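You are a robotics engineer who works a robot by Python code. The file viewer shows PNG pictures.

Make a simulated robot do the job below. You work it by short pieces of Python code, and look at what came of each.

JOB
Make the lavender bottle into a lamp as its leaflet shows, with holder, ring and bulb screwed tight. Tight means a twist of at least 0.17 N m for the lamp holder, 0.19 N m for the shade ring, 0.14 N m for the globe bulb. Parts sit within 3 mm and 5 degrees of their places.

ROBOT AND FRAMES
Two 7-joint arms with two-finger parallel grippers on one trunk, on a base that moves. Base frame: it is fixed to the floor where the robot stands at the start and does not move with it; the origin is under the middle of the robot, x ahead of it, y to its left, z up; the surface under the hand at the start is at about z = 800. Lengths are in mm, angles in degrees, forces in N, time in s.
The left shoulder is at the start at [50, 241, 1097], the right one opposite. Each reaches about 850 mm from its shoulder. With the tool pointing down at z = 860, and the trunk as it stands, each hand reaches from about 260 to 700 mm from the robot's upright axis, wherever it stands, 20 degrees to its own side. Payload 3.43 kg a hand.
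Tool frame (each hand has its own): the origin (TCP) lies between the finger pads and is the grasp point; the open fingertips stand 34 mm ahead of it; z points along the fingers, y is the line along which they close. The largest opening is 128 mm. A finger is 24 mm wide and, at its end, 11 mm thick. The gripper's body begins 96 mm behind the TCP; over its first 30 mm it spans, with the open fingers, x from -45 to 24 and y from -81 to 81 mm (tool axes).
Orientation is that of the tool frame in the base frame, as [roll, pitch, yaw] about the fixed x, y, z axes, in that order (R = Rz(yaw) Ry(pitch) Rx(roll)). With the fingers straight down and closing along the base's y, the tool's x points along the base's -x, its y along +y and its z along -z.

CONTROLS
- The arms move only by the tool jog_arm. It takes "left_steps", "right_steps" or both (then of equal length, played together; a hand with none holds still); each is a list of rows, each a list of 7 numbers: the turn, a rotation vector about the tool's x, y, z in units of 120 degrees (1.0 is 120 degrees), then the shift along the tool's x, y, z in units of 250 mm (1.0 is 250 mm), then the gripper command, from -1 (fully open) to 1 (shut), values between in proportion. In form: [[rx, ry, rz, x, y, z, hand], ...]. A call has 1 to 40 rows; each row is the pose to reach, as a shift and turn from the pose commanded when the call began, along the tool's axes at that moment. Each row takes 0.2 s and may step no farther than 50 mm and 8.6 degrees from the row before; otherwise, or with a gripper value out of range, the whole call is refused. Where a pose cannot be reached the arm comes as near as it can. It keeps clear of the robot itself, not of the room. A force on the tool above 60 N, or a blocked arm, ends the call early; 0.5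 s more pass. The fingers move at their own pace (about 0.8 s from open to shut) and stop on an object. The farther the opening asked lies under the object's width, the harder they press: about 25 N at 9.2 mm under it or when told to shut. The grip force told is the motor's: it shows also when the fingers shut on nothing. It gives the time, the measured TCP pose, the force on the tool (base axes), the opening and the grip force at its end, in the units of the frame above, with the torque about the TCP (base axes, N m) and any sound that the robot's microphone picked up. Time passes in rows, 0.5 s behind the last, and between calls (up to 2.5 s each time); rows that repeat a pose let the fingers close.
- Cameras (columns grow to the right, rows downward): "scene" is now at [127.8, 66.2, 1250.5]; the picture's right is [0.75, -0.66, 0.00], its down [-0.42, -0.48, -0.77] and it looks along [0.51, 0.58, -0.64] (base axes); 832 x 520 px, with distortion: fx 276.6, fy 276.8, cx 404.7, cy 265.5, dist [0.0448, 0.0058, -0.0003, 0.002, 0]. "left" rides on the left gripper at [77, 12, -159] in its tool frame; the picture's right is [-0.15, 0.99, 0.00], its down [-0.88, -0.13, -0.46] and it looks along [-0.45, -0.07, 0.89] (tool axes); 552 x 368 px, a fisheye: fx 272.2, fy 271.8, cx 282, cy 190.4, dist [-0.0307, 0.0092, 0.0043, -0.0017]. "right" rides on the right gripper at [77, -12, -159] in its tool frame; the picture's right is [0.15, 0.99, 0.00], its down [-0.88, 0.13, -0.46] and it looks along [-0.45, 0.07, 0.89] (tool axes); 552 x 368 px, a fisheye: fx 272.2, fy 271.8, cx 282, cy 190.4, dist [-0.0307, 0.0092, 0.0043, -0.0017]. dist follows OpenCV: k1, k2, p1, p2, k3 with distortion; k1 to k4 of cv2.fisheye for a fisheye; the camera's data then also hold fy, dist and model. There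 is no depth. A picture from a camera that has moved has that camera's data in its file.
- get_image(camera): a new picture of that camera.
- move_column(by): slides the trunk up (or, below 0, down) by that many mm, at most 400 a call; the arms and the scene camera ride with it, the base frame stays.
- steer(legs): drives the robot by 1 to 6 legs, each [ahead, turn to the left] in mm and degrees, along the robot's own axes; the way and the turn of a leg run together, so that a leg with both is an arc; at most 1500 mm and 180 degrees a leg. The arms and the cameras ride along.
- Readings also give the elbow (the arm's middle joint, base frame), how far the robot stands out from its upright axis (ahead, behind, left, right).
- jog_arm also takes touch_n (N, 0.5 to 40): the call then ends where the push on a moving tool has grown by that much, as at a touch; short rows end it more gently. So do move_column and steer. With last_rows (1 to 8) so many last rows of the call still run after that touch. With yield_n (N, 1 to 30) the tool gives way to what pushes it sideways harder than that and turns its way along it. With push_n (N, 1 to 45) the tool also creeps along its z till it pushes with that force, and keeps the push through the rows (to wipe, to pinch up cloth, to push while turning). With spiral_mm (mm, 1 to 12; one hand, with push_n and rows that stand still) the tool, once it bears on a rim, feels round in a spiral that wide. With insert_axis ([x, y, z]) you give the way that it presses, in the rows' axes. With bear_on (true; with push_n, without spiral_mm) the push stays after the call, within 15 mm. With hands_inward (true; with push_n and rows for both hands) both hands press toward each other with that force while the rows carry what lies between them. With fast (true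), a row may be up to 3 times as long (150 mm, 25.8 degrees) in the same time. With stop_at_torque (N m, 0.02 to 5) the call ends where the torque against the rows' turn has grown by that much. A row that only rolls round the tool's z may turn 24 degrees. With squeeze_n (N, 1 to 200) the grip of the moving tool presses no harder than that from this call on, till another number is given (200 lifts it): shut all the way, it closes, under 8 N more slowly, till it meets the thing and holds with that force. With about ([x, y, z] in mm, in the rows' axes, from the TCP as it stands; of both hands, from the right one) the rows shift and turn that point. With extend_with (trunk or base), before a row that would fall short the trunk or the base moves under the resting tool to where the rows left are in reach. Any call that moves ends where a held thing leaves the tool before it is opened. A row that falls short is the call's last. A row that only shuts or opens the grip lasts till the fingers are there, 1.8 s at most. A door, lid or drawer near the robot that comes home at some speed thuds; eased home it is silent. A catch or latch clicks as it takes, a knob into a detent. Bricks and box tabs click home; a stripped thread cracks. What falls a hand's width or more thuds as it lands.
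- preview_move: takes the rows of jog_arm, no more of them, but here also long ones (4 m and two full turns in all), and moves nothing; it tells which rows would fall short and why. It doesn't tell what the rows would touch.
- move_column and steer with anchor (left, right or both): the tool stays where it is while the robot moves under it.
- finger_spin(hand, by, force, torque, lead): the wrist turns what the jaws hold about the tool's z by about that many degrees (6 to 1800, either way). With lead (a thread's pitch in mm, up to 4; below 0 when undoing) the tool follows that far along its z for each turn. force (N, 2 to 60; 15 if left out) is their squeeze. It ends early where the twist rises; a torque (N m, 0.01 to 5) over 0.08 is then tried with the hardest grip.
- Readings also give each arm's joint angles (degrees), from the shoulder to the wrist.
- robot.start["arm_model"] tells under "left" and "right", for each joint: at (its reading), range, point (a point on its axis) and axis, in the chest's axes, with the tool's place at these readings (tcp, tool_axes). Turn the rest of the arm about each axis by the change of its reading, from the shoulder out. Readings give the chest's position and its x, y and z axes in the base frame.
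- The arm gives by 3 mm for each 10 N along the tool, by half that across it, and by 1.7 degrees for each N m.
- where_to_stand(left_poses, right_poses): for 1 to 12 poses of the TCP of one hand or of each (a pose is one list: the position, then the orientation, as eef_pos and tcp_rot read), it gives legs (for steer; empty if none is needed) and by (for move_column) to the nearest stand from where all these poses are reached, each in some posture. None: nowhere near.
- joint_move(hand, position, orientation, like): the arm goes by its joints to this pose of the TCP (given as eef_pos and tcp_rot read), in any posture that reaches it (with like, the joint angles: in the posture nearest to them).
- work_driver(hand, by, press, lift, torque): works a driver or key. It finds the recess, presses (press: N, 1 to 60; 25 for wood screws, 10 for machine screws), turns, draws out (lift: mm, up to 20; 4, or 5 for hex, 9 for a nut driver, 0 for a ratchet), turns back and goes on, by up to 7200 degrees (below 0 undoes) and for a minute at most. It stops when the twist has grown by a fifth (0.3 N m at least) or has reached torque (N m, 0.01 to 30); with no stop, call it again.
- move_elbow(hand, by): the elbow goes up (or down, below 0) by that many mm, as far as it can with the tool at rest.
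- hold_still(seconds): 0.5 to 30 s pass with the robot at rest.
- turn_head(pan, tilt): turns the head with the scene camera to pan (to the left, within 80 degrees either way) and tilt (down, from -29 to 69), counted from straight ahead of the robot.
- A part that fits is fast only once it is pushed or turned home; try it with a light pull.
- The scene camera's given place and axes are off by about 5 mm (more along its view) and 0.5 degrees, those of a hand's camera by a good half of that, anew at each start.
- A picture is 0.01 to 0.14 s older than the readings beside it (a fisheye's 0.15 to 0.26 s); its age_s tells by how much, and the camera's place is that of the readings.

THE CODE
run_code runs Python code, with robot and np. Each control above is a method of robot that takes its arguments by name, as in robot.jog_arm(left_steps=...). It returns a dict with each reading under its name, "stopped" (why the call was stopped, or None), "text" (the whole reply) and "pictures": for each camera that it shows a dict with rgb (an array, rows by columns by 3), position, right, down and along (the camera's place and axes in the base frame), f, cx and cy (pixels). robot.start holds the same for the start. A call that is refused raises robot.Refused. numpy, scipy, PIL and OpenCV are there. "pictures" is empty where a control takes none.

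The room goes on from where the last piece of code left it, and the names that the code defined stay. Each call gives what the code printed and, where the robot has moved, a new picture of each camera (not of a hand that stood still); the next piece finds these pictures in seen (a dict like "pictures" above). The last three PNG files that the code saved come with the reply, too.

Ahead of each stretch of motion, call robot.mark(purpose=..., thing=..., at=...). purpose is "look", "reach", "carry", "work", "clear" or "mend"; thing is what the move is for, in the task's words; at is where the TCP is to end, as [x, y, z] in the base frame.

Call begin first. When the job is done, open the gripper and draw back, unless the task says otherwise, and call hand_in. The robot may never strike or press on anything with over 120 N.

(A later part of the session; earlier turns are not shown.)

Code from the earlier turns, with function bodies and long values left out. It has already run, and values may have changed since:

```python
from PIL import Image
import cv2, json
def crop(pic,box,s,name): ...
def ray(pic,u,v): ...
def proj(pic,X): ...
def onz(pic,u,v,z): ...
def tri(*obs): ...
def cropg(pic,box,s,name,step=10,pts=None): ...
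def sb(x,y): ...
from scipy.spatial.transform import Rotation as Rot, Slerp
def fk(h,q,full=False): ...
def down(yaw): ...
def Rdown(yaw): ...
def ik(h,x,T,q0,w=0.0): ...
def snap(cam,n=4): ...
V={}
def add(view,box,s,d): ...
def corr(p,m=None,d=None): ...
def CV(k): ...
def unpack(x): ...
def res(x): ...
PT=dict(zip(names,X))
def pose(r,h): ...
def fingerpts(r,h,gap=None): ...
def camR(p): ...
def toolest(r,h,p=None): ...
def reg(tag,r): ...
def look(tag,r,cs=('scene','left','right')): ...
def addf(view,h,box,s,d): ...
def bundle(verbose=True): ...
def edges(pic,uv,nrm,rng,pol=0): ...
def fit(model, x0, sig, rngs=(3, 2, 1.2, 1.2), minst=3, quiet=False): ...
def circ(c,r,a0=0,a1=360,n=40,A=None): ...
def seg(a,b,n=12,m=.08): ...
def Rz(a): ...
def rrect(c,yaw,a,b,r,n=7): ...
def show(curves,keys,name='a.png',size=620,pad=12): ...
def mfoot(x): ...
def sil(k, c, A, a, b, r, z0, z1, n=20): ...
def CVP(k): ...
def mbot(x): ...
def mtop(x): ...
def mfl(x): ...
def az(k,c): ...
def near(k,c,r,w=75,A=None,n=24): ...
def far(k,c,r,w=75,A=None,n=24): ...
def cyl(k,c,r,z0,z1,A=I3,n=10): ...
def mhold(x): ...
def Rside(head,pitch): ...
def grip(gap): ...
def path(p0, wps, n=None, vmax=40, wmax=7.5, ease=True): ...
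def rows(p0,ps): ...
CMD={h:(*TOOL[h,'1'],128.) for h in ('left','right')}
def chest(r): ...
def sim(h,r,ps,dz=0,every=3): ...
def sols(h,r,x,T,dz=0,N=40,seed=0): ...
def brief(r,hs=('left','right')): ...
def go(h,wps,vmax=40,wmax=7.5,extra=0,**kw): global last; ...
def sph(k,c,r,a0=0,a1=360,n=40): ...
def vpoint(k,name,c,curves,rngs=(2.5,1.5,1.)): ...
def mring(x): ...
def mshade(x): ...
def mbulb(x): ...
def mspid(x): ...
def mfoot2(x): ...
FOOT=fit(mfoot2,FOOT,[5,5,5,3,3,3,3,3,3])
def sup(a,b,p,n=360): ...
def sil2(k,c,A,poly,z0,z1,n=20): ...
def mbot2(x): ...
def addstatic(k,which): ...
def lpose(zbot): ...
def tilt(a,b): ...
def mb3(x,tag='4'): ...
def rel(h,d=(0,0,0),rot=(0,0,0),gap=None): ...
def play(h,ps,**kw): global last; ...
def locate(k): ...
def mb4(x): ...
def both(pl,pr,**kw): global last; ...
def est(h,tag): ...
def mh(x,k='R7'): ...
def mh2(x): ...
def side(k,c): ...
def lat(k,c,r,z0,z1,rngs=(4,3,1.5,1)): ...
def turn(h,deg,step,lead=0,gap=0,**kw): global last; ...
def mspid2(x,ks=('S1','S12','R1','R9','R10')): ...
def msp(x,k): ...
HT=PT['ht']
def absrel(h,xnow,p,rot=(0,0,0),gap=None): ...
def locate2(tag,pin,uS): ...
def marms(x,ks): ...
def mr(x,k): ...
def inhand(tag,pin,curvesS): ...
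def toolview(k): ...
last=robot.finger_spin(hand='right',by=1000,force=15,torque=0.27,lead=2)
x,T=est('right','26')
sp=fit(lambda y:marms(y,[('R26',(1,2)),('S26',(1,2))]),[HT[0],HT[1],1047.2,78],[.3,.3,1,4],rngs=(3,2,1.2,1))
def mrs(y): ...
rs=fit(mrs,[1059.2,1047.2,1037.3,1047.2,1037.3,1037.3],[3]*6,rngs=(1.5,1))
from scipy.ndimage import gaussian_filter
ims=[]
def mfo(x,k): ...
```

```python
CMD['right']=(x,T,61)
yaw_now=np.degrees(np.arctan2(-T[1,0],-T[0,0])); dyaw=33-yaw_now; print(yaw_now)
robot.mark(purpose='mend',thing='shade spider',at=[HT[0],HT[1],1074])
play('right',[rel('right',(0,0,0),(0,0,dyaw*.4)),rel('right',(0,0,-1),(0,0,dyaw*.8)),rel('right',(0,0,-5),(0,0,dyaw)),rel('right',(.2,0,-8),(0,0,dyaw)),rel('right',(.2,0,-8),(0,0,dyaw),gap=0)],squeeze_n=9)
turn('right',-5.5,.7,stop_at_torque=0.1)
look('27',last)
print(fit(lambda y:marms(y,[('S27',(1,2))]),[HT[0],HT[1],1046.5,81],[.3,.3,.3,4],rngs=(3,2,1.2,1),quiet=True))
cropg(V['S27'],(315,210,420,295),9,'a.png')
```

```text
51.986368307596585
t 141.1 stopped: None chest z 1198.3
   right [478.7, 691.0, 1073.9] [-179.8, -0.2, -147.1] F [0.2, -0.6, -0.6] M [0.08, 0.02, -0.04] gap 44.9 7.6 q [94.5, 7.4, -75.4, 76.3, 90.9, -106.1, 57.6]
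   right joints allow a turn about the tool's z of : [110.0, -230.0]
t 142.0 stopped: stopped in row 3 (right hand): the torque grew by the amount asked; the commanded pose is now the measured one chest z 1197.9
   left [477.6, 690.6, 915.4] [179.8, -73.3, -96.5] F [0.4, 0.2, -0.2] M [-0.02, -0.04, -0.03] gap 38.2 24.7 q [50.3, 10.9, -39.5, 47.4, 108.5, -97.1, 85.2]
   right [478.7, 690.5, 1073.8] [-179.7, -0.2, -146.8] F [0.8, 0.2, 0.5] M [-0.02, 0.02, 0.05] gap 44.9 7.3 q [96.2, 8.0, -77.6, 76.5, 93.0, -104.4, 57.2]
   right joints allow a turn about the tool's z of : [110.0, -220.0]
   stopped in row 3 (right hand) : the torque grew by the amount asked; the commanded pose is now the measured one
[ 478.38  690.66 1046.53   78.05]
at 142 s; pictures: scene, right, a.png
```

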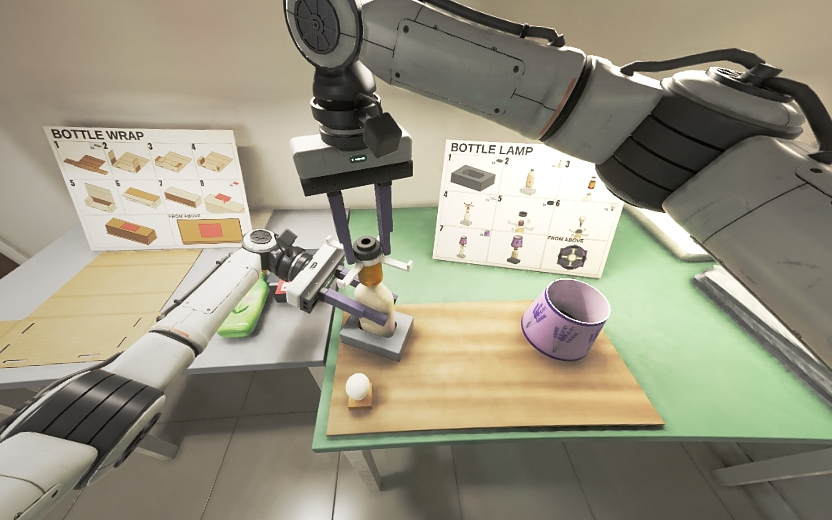

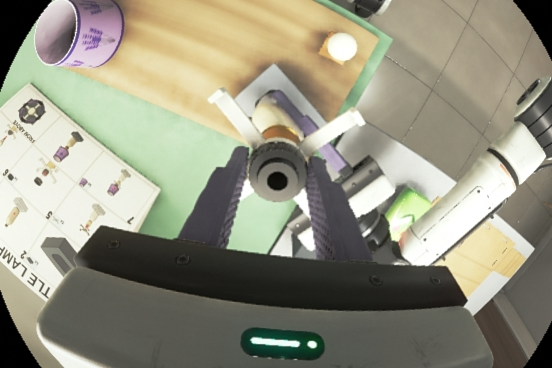

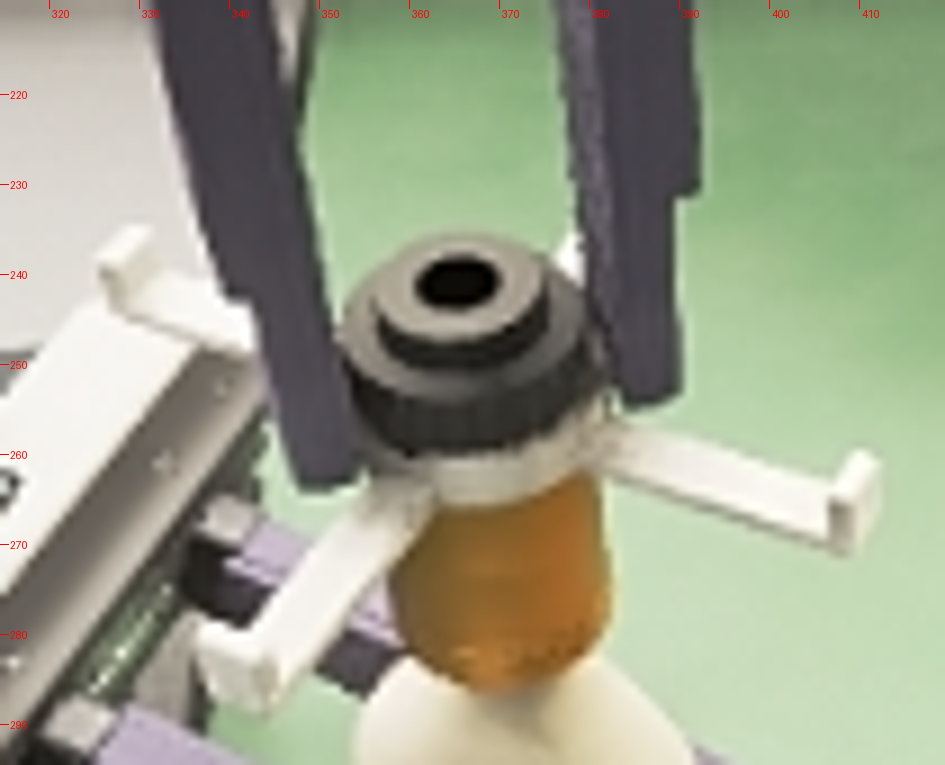

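```python
robot.mark(purpose='mend',thing='shade ring',at=[HT[0],HT[1],1084])
play('right',[rel('right',gap=52),rel('right',(0,0,9.5),gap=52),rel('right',(0,0,10),gap=52),rel('right',(0,0,10),gap=0)],squeeze_n=22)
look('28',last)
turn('right',-6.5,1.3,stop_at_torque=0.45)
look('29',last)
print(fit(lambda y:marms(y,[('S29',(1,2))]),[HT[0],HT[1],1046.5,81],[.3,.3,.3,4],rngs=(3,2,1.2,1),quiet=True))
ims=[]
for k in ('R28','R29'):
    cropg(V[k],(215,85,345,205),6,'/tmp/_t.bmp'); ims.append(np.array(Image.open('/tmp/_t.bmp')))
Image.fromarray(np.hstack(ims)).save('a.png')
```

```text
t 144.2 stopped: None chest z 1198.7
   right [477.9, 690.7, 1083.3] [-179.7, -0.2, -146.9] F [-1.8, 0.3, -0.6] M [-0.02, -0.01, 0.0] gap 40.4 22.8 q [99.2, 8.1, -80.2, 75.8, 96.3, -103.1, 56.8]
   right joints allow a turn about the tool's z of : [140.0, -220.0]
t 146.3 stopped: None chest z 1198.7
   left [477.7, 690.3, 915.3] [179.7, -73.2, -95.8] F [-1.3, -1.2, 0.5] M [0.08, 0.0, 0.24] gap 38.2 25.4 q [49.9, 11.2, -39.4, 48.1, 108.4, -96.5, 85.7]
   right [477.9, 690.7, 1083.3] [-179.8, -0.1, -140.8] F [0.2, 0.8, 0.1] M [-0.01, 0.03, -0.22] gap 40.4 22.3 q [99.0, 8.1, -79.9, 75.8, 95.9, -103.3, 51.0]
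   right joints allow a turn about the tool's z of : [120.0, -220.0]
[ 478.27  690.54 1046.37   81.32]
at 146 s; pictures: scene, right, a.png
```

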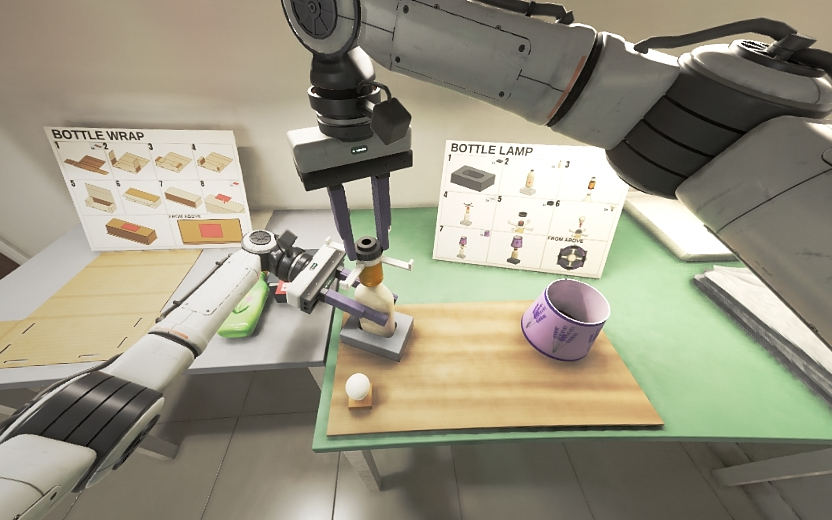

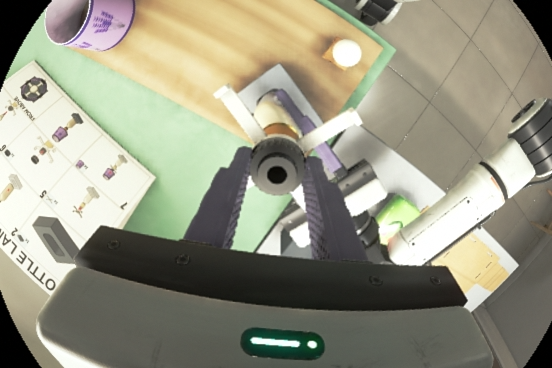

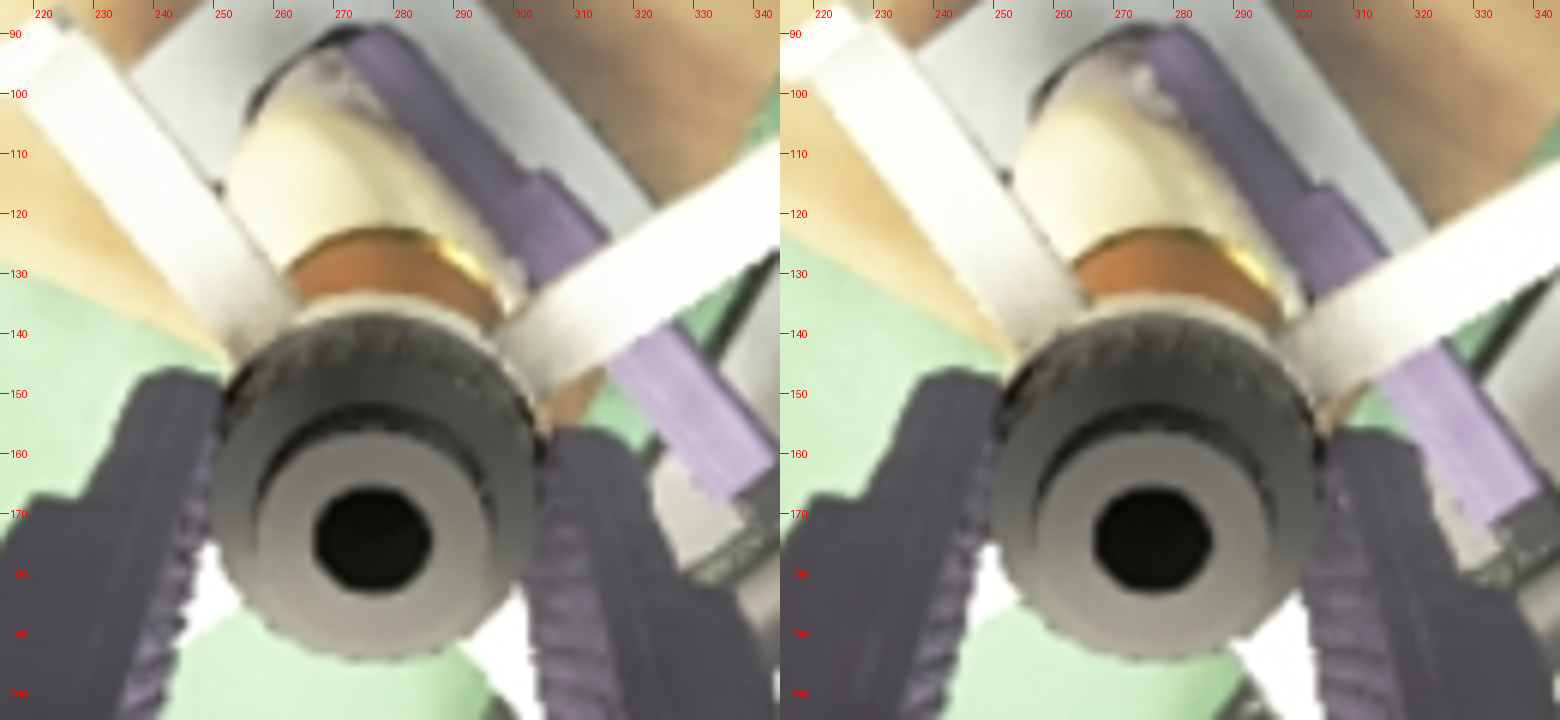

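```python
turn('right',-5,1.25,stop_at_torque=0.2)
look('30',last)
print(fit(lambda y:marms(y,[('S30',(1,2))]),[HT[0],HT[1],1046.5,83],[.3,.3,.3,4],rngs=(3,2,1.2,1),quiet=True))
print(fit(lambda y:mfo(y,'S30'),FOOT[:4],[2,2,.01,3],quiet=True))
```

```text
t 147.4 stopped: None chest z 1198.7
   left [477.6, 690.4, 915.3] [179.6, -73.2, -96.1] F [-0.5, -0.6, 0.2] M [0.09, 0.07, 0.11] gap 38.2 24.7 q [50.1, 11.0, -39.5, 47.7, 108.4, -96.8, 85.4]
   right [477.9, 690.8, 1083.3] [-179.8, -0.1, -135.5] F [0.2, 0.2, -1.4] M [0.02, 0.05, -0.12] gap 40.4 22.5 q [98.8, 8.0, -79.6, 75.8, 95.7, -103.5, 45.6]
   right joints allow a turn about the tool's z of : [130.0, -210.0]
[ 478.31  690.57 1046.43   81.26]
[478.66 691.59 841.02  83.36]
at 147 s; pictures: scene, right
```

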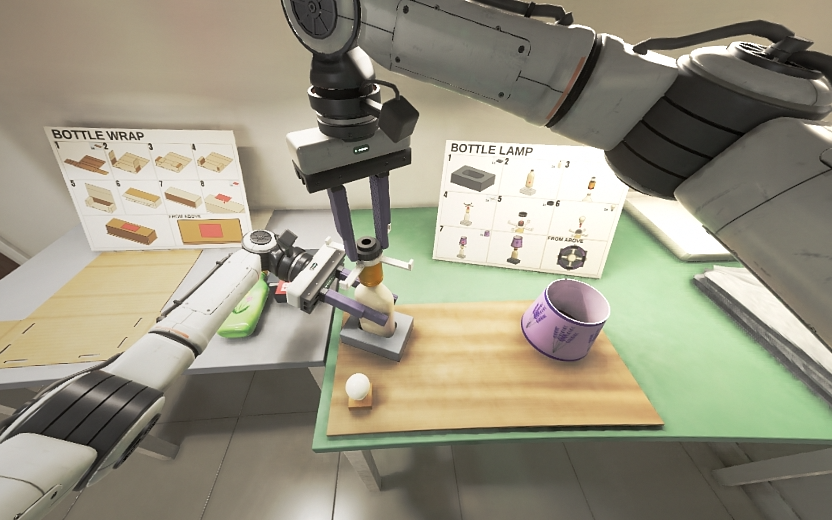

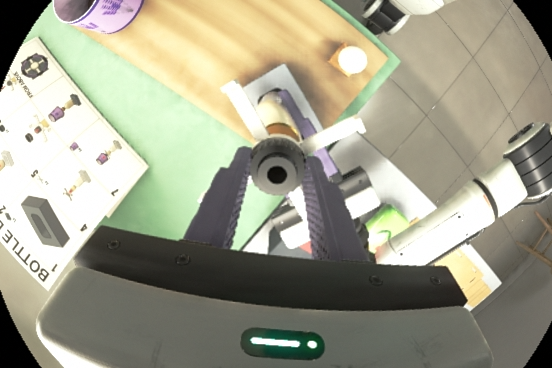

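```python
def spyaw(k,y0): return fit(lambda y:marms(y,[(k,(1,2))]),[HT[0],HT[1],1046.5,y0],[.3,.3,.3,6],rngs=(4,3,2,1.2,1),quiet=True)[3]
turn('right',-14,4,stop_at_torque=0.25)
look('31',last); sy=spyaw('S31',82); print('spider',sy)
```

```text
t 148.6 stopped: None chest z 1198.7
   left [477.6, 690.4, 915.3] [179.7, -73.3, -96.3] F [-0.3, -0.9, -0.9] M [0.05, 0.05, 0.05] gap 38.2 24.8 q [50.2, 11.0, -39.6, 47.5, 108.4, -96.9, 85.3]
   right [477.9, 690.7, 1083.4] [-179.8, -0.2, -121.0] F [0.9, -0.5, -0.2] M [0.01, 0.01, -0.04] gap 40.4 22.8 q [98.2, 8.0, -78.8, 75.9, 95.0, -104.0, 31.3]
   right joints allow a turn about the tool's z of : [140.0, -200.0]
spider 81.11075087147925
at 149 s; pictures: scene, right
```

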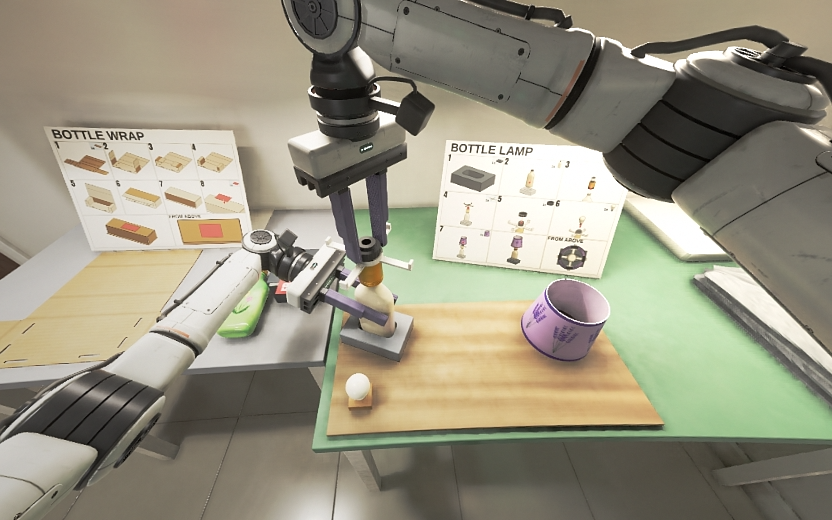

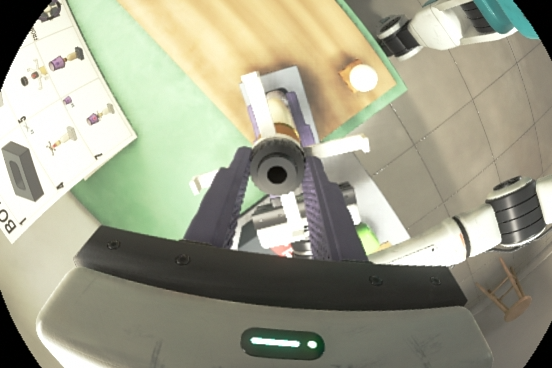

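```python
robot.mark(purpose='mend',thing='shade spider',at=[HT[0],HT[1],1074])
dyaw=36-59
play('right',[rel('right',gap=56),rel('right',(0,0,0),(0,0,dyaw*.35),56),rel('right',(0,0,-1.5),(0,0,dyaw*.7),56),rel('right',(0,0,-5.5),(0,0,dyaw),56),rel('right',(.2,0,-9.5),(0,0,dyaw),56),rel('right',(.2,0,-9.5),(0,0,dyaw),gap=0)],squeeze_n=12)
turn('right',-5.8,1.2,stop_at_torque=0.13)
look('32',last); print('spider',spyaw('S32',84))
```

```text
t 151.7 stopped: None chest z 1197.1
   right [477.6, 690.7, 1073.8] [-179.7, 0.0, -144.5] F [-0.2, 0.3, -0.3] M [0.0, 0.01, 0.01] gap 44.6 12.3 q [98.6, 8.4, -81.0, 76.6, 95.9, -102.1, 54.8]
   right joints allow a turn about the tool's z of : [120.0, -220.0]
t 153.0 stopped: None chest z 1197.1
   left [477.7, 690.5, 915.3] [179.6, -73.1, -96.2] F [-0.2, 1.4, 0.3] M [0.04, 0.0, 0.04] gap 38.2 25.5 q [50.2, 11.0, -39.5, 47.7, 108.4, -97.0, 85.5]
   right [478.1, 690.9, 1073.8] [-179.8, -0.2, -138.6] F [0.6, -0.4, -0.1] M [-0.02, -0.01, 0.02] gap 44.6 11.8 q [98.4, 8.2, -80.7, 76.2, 95.6, -102.5, 48.7]
   right joints allow a turn about the tool's z of : [120.0, -220.0]
spider 87.02509658715209
at 153 s; pictures: scene, right
```

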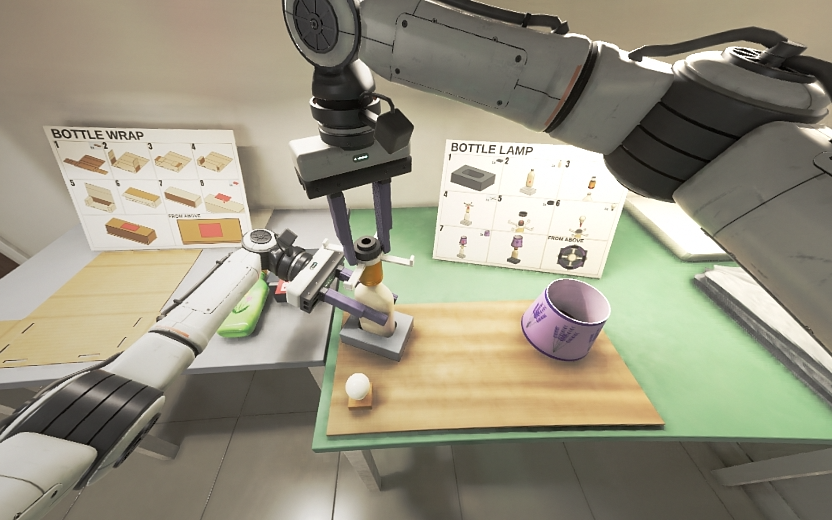

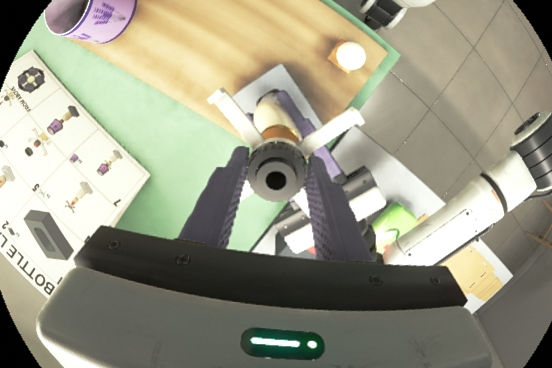

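```python
robot.mark(purpose='work',thing='shade ring',at=[HT[0],HT[1],1084])
play('right',[rel('right',gap=53),rel('right',(0,0,9.5),gap=53),rel('right',(0,0,10),gap=53),rel('right',(0,0,10),gap=0)],squeeze_n=24)
R_=[[0,0,a/120,0,0,0,1] for a in (5,10,14,17,19,21,22.5,24,25,26)]
last=robot.jog_arm(right_steps=R_,stop_at_torque=0.25); brief(last)
look('33',last); print('spider',spyaw('S33',84))
```

```text
t 155.2 stopped: None chest z 1197.2
   right [478.5, 690.7, 1085.0] [-179.7, -0.2, -138.5] F [0.5, -0.8, 2.9] M [0.0, 0.02, 0.01] gap 40.5 24.8 q [99.3, 7.9, -79.9, 75.5, 96.1, -103.5, 48.5]
   right joints allow a turn about the tool's z of : [120.0, -220.0]
t 157.5 stopped: stopped in row 7 (right hand): the torque grew by the amount asked; the commanded pose is now the measured one chest z 1197.1
   left [477.7, 690.5, 915.3] [179.6, -73.1, -96.6] F [-0.5, 0.6, -1.0] M [0.0, 0.01, 0.01] gap 38.2 24.9 q [50.6, 10.8, -39.6, 47.0, 108.4, -97.4, 85.1]
   right [478.9, 690.7, 1084.9] [-179.8, -0.2, -159.4] F [-0.1, 0.5, -0.8] M [0.01, -0.04, -0.03] gap 40.5 24.8 q [99.2, 7.9, -79.8, 75.3, 96.2, -103.5, 69.2]
   right joints allow a turn about the tool's z of : [100.0, -240.0]
   stopped in row 7 (right hand) : the torque grew by the amount asked; the commanded pose is now the measured one
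spider 86.35558676985511
at 158 s; pictures: scene, right
```

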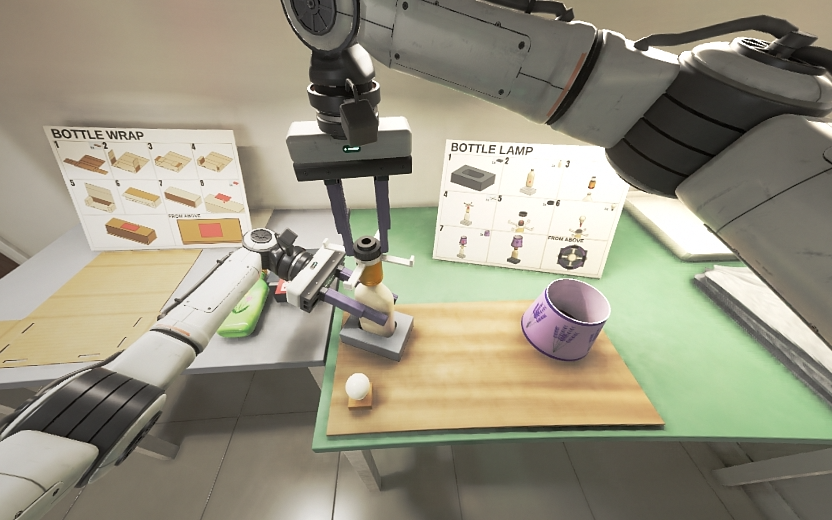

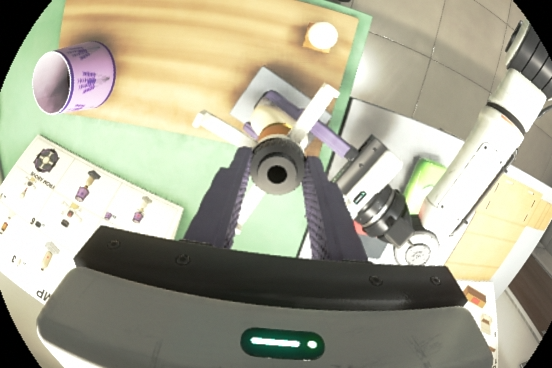

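```python
R_=[[0,0,a/120,0,0,0,1] for a in (1,2,3,3.6,4,4)]
last=robot.jog_arm(right_steps=R_,stop_at_torque=0.40); brief(last)
look('34',last); print('spider',spyaw('S34',84))
```

```text
t 159.8 stopped: None chest z 1197.1
   left [477.4, 690.7, 915.3] [179.6, -73.1, -97.3] F [1.1, 0.9, -1.3] M [-0.01, -0.03, -0.34] gap 38.2 24.9 q [51.0, 10.4, -39.8, 46.1, 108.4, -98.0, 84.5]
   right [478.6, 690.9, 1084.9] [-179.7, -0.2, -162.8] F [-0.1, -1.0, 0.5] M [-0.03, -0.03, 0.29] gap 40.5 24.5 q [99.2, 7.8, -79.8, 75.3, 96.2, -103.6, 72.7]
   right joints allow a turn about the tool's z of : [100.0, -240.0]
spider 84.55770032197815
at 160 s; pictures: scene, right
```

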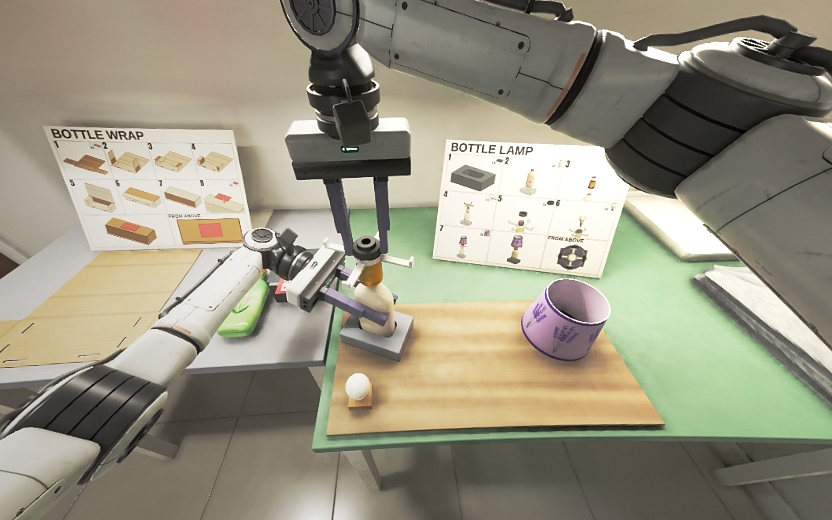

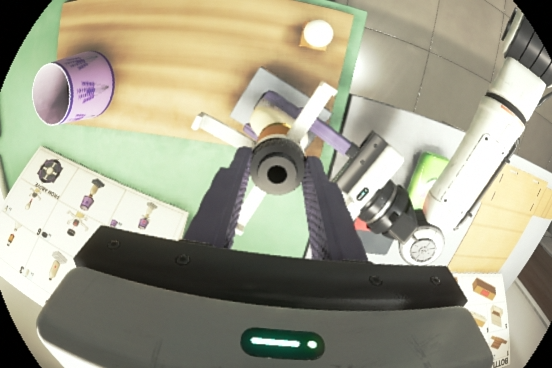

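```python
x,T=est('right','24')
pts=[x+T@[a,0,-z] for a in (-60,-40,0,40,60,100) for z in range(80,301,20)]
cropg(V['S24'],(220,0,420,210),5,'a.png',pts=proj(CV('S24'),pts))
x,T=est('right','9')
pts=[x+T@[0,a,-z] for a in (-100,-80,-40,0,40,80,100) for z in range(80,301,20)]
cropg(V['S9'],(270,0,450,215),5,'b.png',pts=proj(CV('S9'),pts))
B=PT['bulb']; addstatic('L33',['bulb']); locate('L33')
cs=[(k,np.r_[np.array([B-[0,0,z] for z in range(0,55,5)]),sph(k,B,20.1)[1]]) for k in ('L33','R13','R19','S1')]
show(cs,['L33','R13','R19','S1'],'c.png',size=500,pad=8)
```

```text
L33 bulb [ 0.2 -1.2]; 
L33 [ 0.19  0.3  -0.62  0.03 -0.02 -0.  ]
at 160 s; pictures: a.png, b.png, c.png
```

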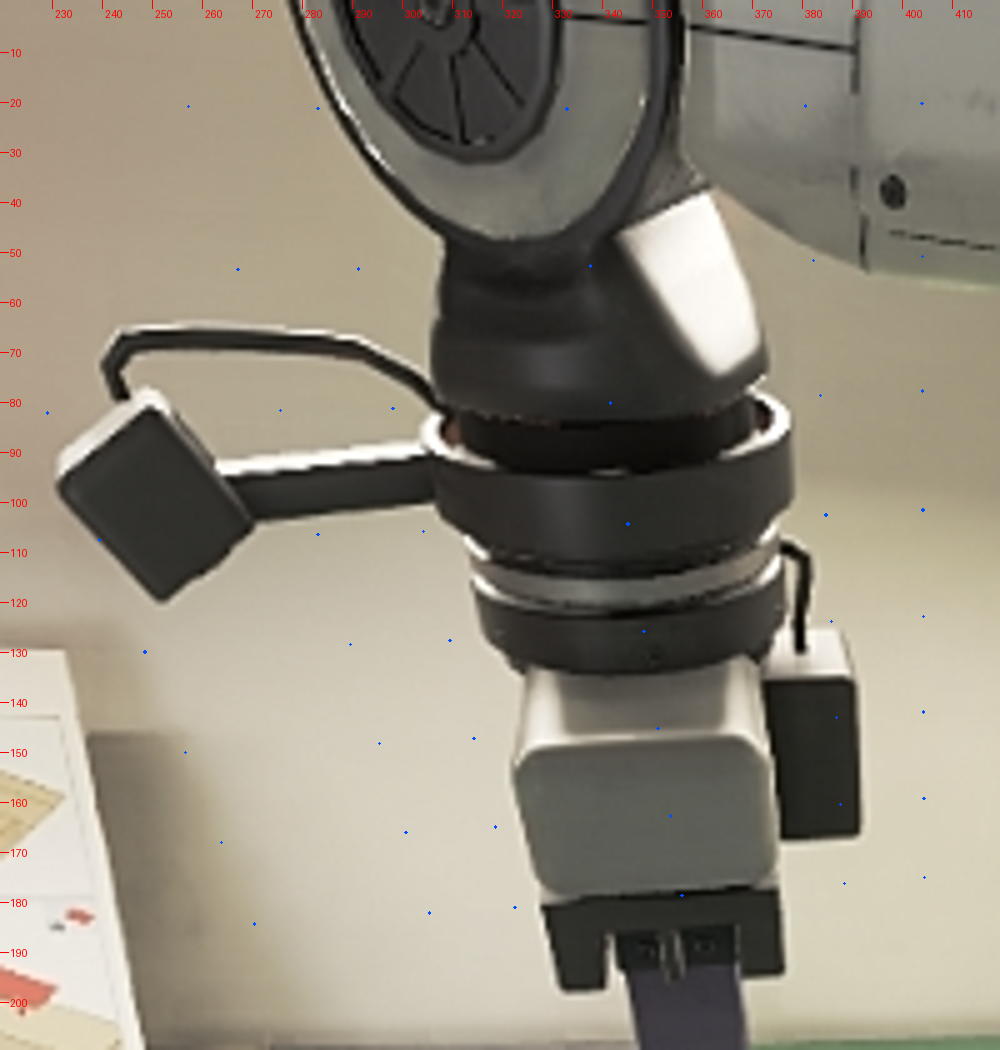

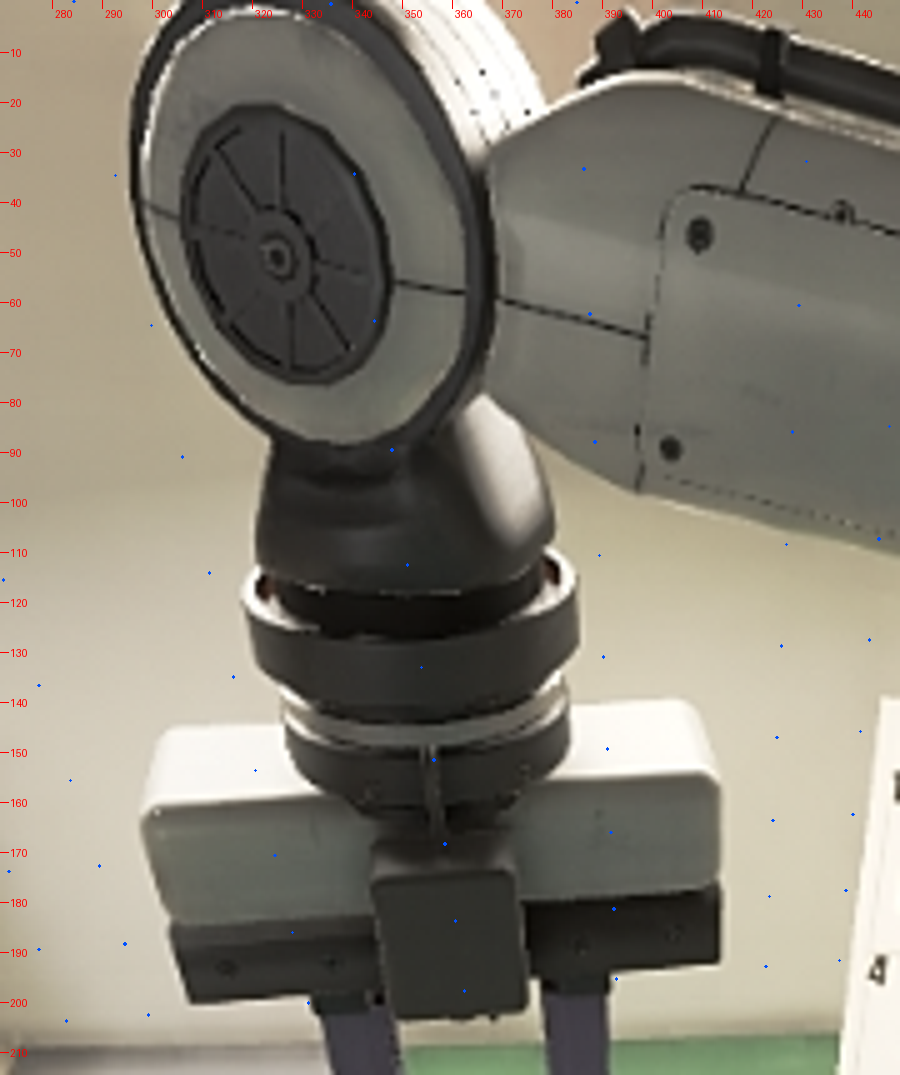

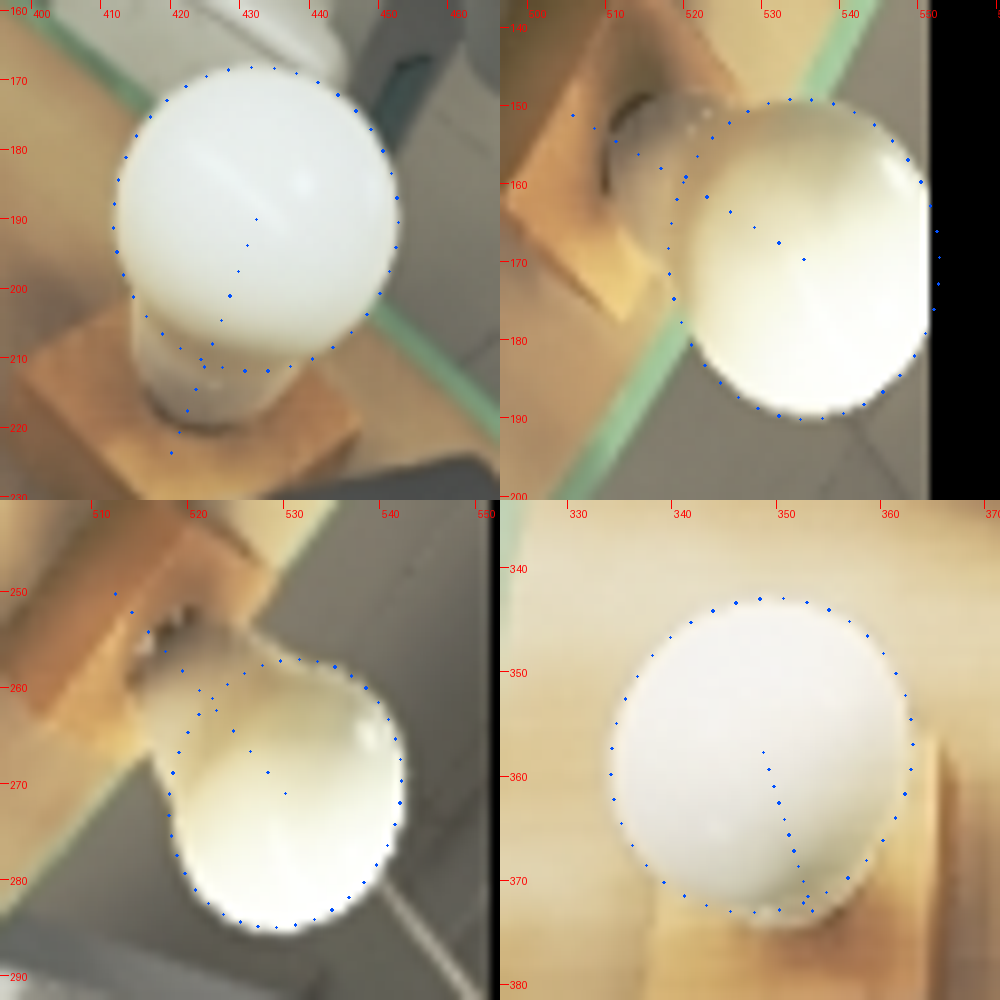

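```python
print(vpoint('R34','ht',HT,[circ(HT,7.0)],rngs=(3,2,1))); locate('R34'); x,T=est('right','34'); print(x,np.degrees(Rot.from_matrix(T@Rdown(17).T).as_rotvec()))
CMD['right']=(x,Rz(-.5)@T,0)
GBU=np.array([B[0],B[1],876.])
wps=[(x+[-3,-1,32],Rdown(15),56),(np.array([345,680,1095.]),Rdown(2),56),(np.array([328,682,985.]),Rdown(0),56),(GBU+[-4,0,28],Rdown(0),56),(GBU,Rdown(0),56)]
ps=[rel('right',gap=56)]+path((x,CMD['right'][1],56),wps,vmax=35); ps+=[ps[-1]]*2
pv=robot.preview_move(right_steps=rows(CMD['right'],ps))['text']; print(pv)
if 'short' not in pv:
    robot.mark(purpose='reach',thing='globe bulb',at=list(GBU))
    play('right',ps); look('35',last)
    tk=toolview('R35'); x,T=est('right','35'); bi=T.T@(B-x); print(x,bi)
    def tsph(tk,c,r,a0=0,a1=360):
        c=np.array(c); d=c-CVP(tk); D=np.linalg.norm(d); d/=D; u=np.cross(d,[1,0,0]); u/=np.linalg.norm(u); v=np.cross(u,d)
        return (tk,circ(c-d*r*r/D,r*np.sqrt(1-(r/D)**2),a0,a1,40,np.stack([u,v,d],1)))
    b35=fit(lambda y:[tsph(tk,y[:3],y[3],140,400)],[*bi,20.1],[2,2,.01,.5])
    show([tsph(tk,b35[:3],b35[3])],[tk],size=700,pad=25)
    print('spider',spyaw('S35',85))
```

```text
[0.5 1.1]
R34 [-0.34 -0.48 -0.3  -0.02  0.02 -0.01]
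[ 477.57  690.75 1084.25] [-0.35  0.12  0.24]
every row is in reach
t 163.6 stopped: None chest z 1197.4
   right [347.1, 683.6, 877.0] [179.8, -0.2, -179.9] F [-0.7, 0.6, 0.1] M [0.04, 0.02, -0.02] gap 56.6 0.0 q [84.0, 6.7, -99.6, 100.4, 82.3, -80.7, 115.5]
   left_mean force : [-0.61, -0.17, 0.06]
   right_mean force : [0.02, 0.24, -0.23]
   right joints allow a turn about the tool's z of : [70.0, -280.0]
[346.13 683.91 876.28] [ 0.33 -0.39 14.27]
fit [ 1.22 -0.47 14.27 19.96] sd [0.11 0.08 0.01 0.06]
   res [('TR35', 0.25)]
spider 91.44235970634031
at 164 s; pictures: scene, right, a.png
```

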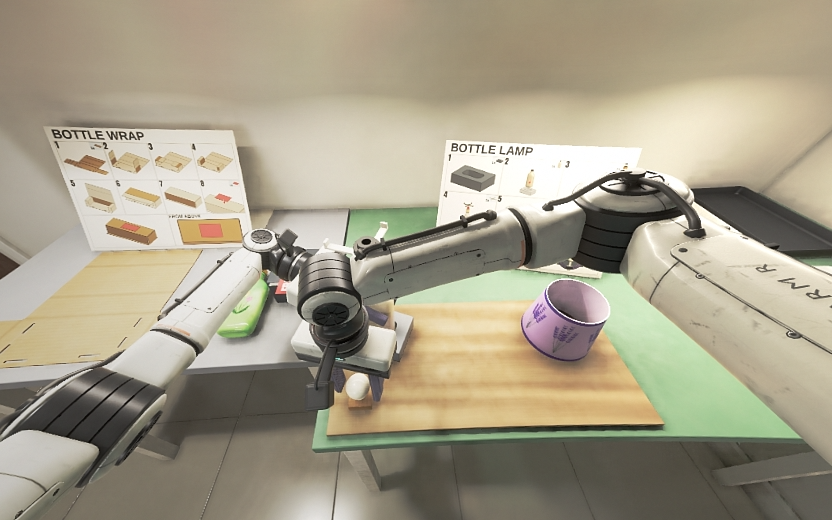

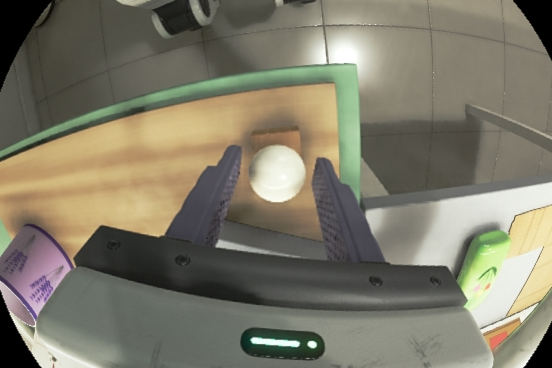

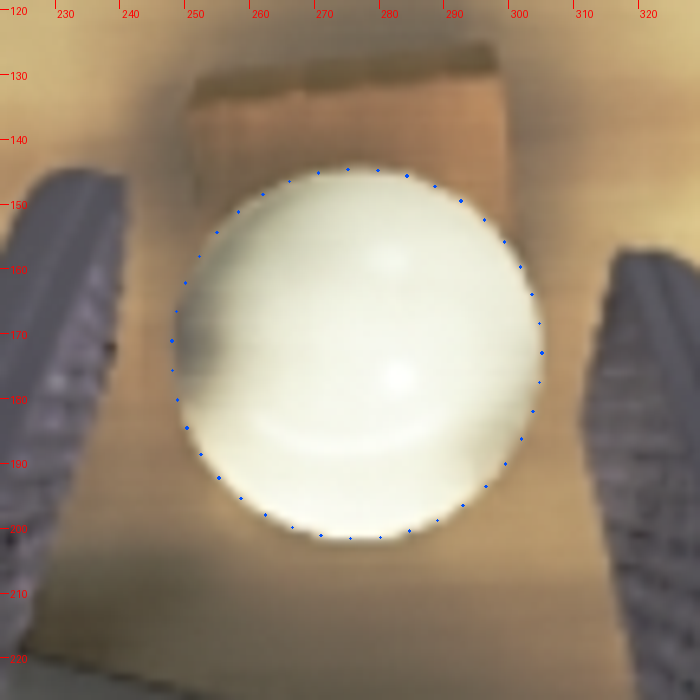

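```python
play('right',[rel('right',(-.5,-.4,0),gap=0)],squeeze_n=13)
look('36',last,('right',)); tk=toolview('R36'); x,T=est('right','36'); bi=T.T@(B-x)
b36=fit(lambda y:[tsph(tk,y[:3],y[3],215,325),tsph(tk,y[:3],y[3],35,145)],[*bi,19.96],[2,2,.01,.1]); UIN=b36[:3]; UAX=T.T@[0,0,-1.]; print(x,UAX*57.3)
TU=Rdown(201); tgt=HT+[0,0,54+9]-TU@UIN
CMD['right']=(x,Rdown(0),0)
wps=[(x+[0,0,22],Rdown(0),0),(np.array([330,682,965.]),Rdown(0),0),(np.array([332,682,1010.]),Rdown(12),0),(np.array([385,685,1150.]),Rdown(120),0),(tgt+[-12,-1,14],Rdown(193),0),(tgt,TU,0)]
ps=path(CMD['right'],wps,vmax=25,wmax=8); ps+=[ps[-1]]*2; print(len(ps))
pv=robot.preview_move(right_steps=rows(CMD['right'],ps))['text']; print(pv)
if 'short' not in pv and 36<last['right_finger_gap']<42:
    robot.mark(purpose='carry',thing='globe bulb',at=list(tgt-[0,0,18]))
    play('right',ps); look('37',last)
    cropg(V['S37'],(325,170,405,280),9,'a.png')
    cropg(V['R37'],(235,115,320,215),9,'b.png')
```

```text
t 165.0 stopped: None chest z 1197.4
   right [347.4, 683.0, 875.9] [179.8, -0.1, -179.9] F [0.3, 0.4, 0.2] M [-0.03, -0.02, -0.02] gap 37.7 11.5 q [84.0, 6.7, -99.6, 100.6, 82.2, -80.7, 115.7]
   right joints allow a turn about the tool's z of : [70.0, -280.0]
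fit [ 0.73 -0.09 13.99 19.97] sd [0.05 0.08 0.01 0.04]
   res [('TR36', 0.23), ('TR36', 0.2)]
[346.19 683.57 876.  ] [-0.18 -0.22 57.3 ]
33
right hand would fall short: row 28, 29, 30, 31, 32, 33 (row 28: joint 5, 7 at its end (1 is at the shoulder); short by 1.0 mm and 69.0 degrees; another posture of the arm reaches the last pose; with extend_with the robot looks for a place from which the rows are in reach)
at 165 s; pictures: scene, right
```

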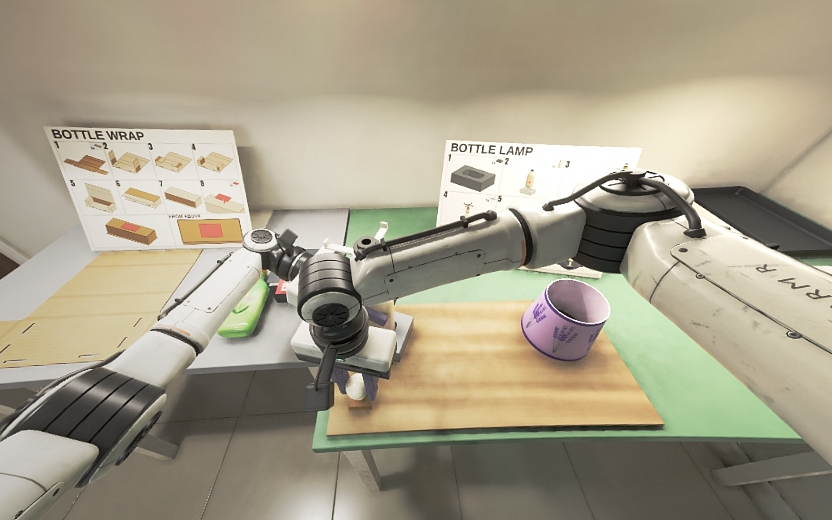

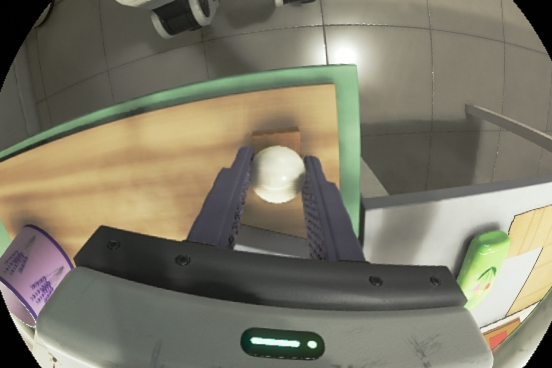

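```python
TU=Rdown(178); tgt=HT+[0,0,54+9]-TU@UIN
wps=[(x+[0,0,22],Rdown(0),0),(np.array([330,682,965.]),Rdown(0),0),(np.array([334,682,1010.]),Rdown(12),0),(np.array([395,685,1150.]),Rdown(110),0),(tgt+[-12,-1,14],Rdown(170),0),(tgt,TU,0)]
ps=path(CMD['right'],wps,vmax=25,wmax=8); ps+=[ps[-1]]*2; print(len(ps),tgt)
pv=robot.preview_move(right_steps=rows(CMD['right'],ps))['text']; print(pv)
if 'short' not in pv:
    robot.mark(purpose='carry',thing='globe bulb',at=list(tgt-[0,0,18]))
    play('right',ps); look('37',last)
    cropg(V['S37'],(325,170,405,280),9,'a.png')
    cropg(V['R37'],(235,115,320,215),9,'b.png')
```

```text
30 [ 477.62  690.59 1144.1 ]
every row is in reach
t 171.1 stopped: None chest z 1197.1
   right [477.5, 690.0, 1143.5] [-180.0, -0.2, -2.0] F [0.1, 1.1, 0.8] M [-0.01, -0.02, -0.01] gap 37.7 11.6 q [109.9, 7.0, -84.6, 70.4, 106.1, -103.5, -90.9]
   left_mean force : [-0.08, 0.26, -0.13]
   right_mean force : [0.04, -0.29, -0.69]
   right joints allow a turn about the tool's z of : [290.0, -80.0]
at 171 s; pictures: scene, right, a.png, b.png
```

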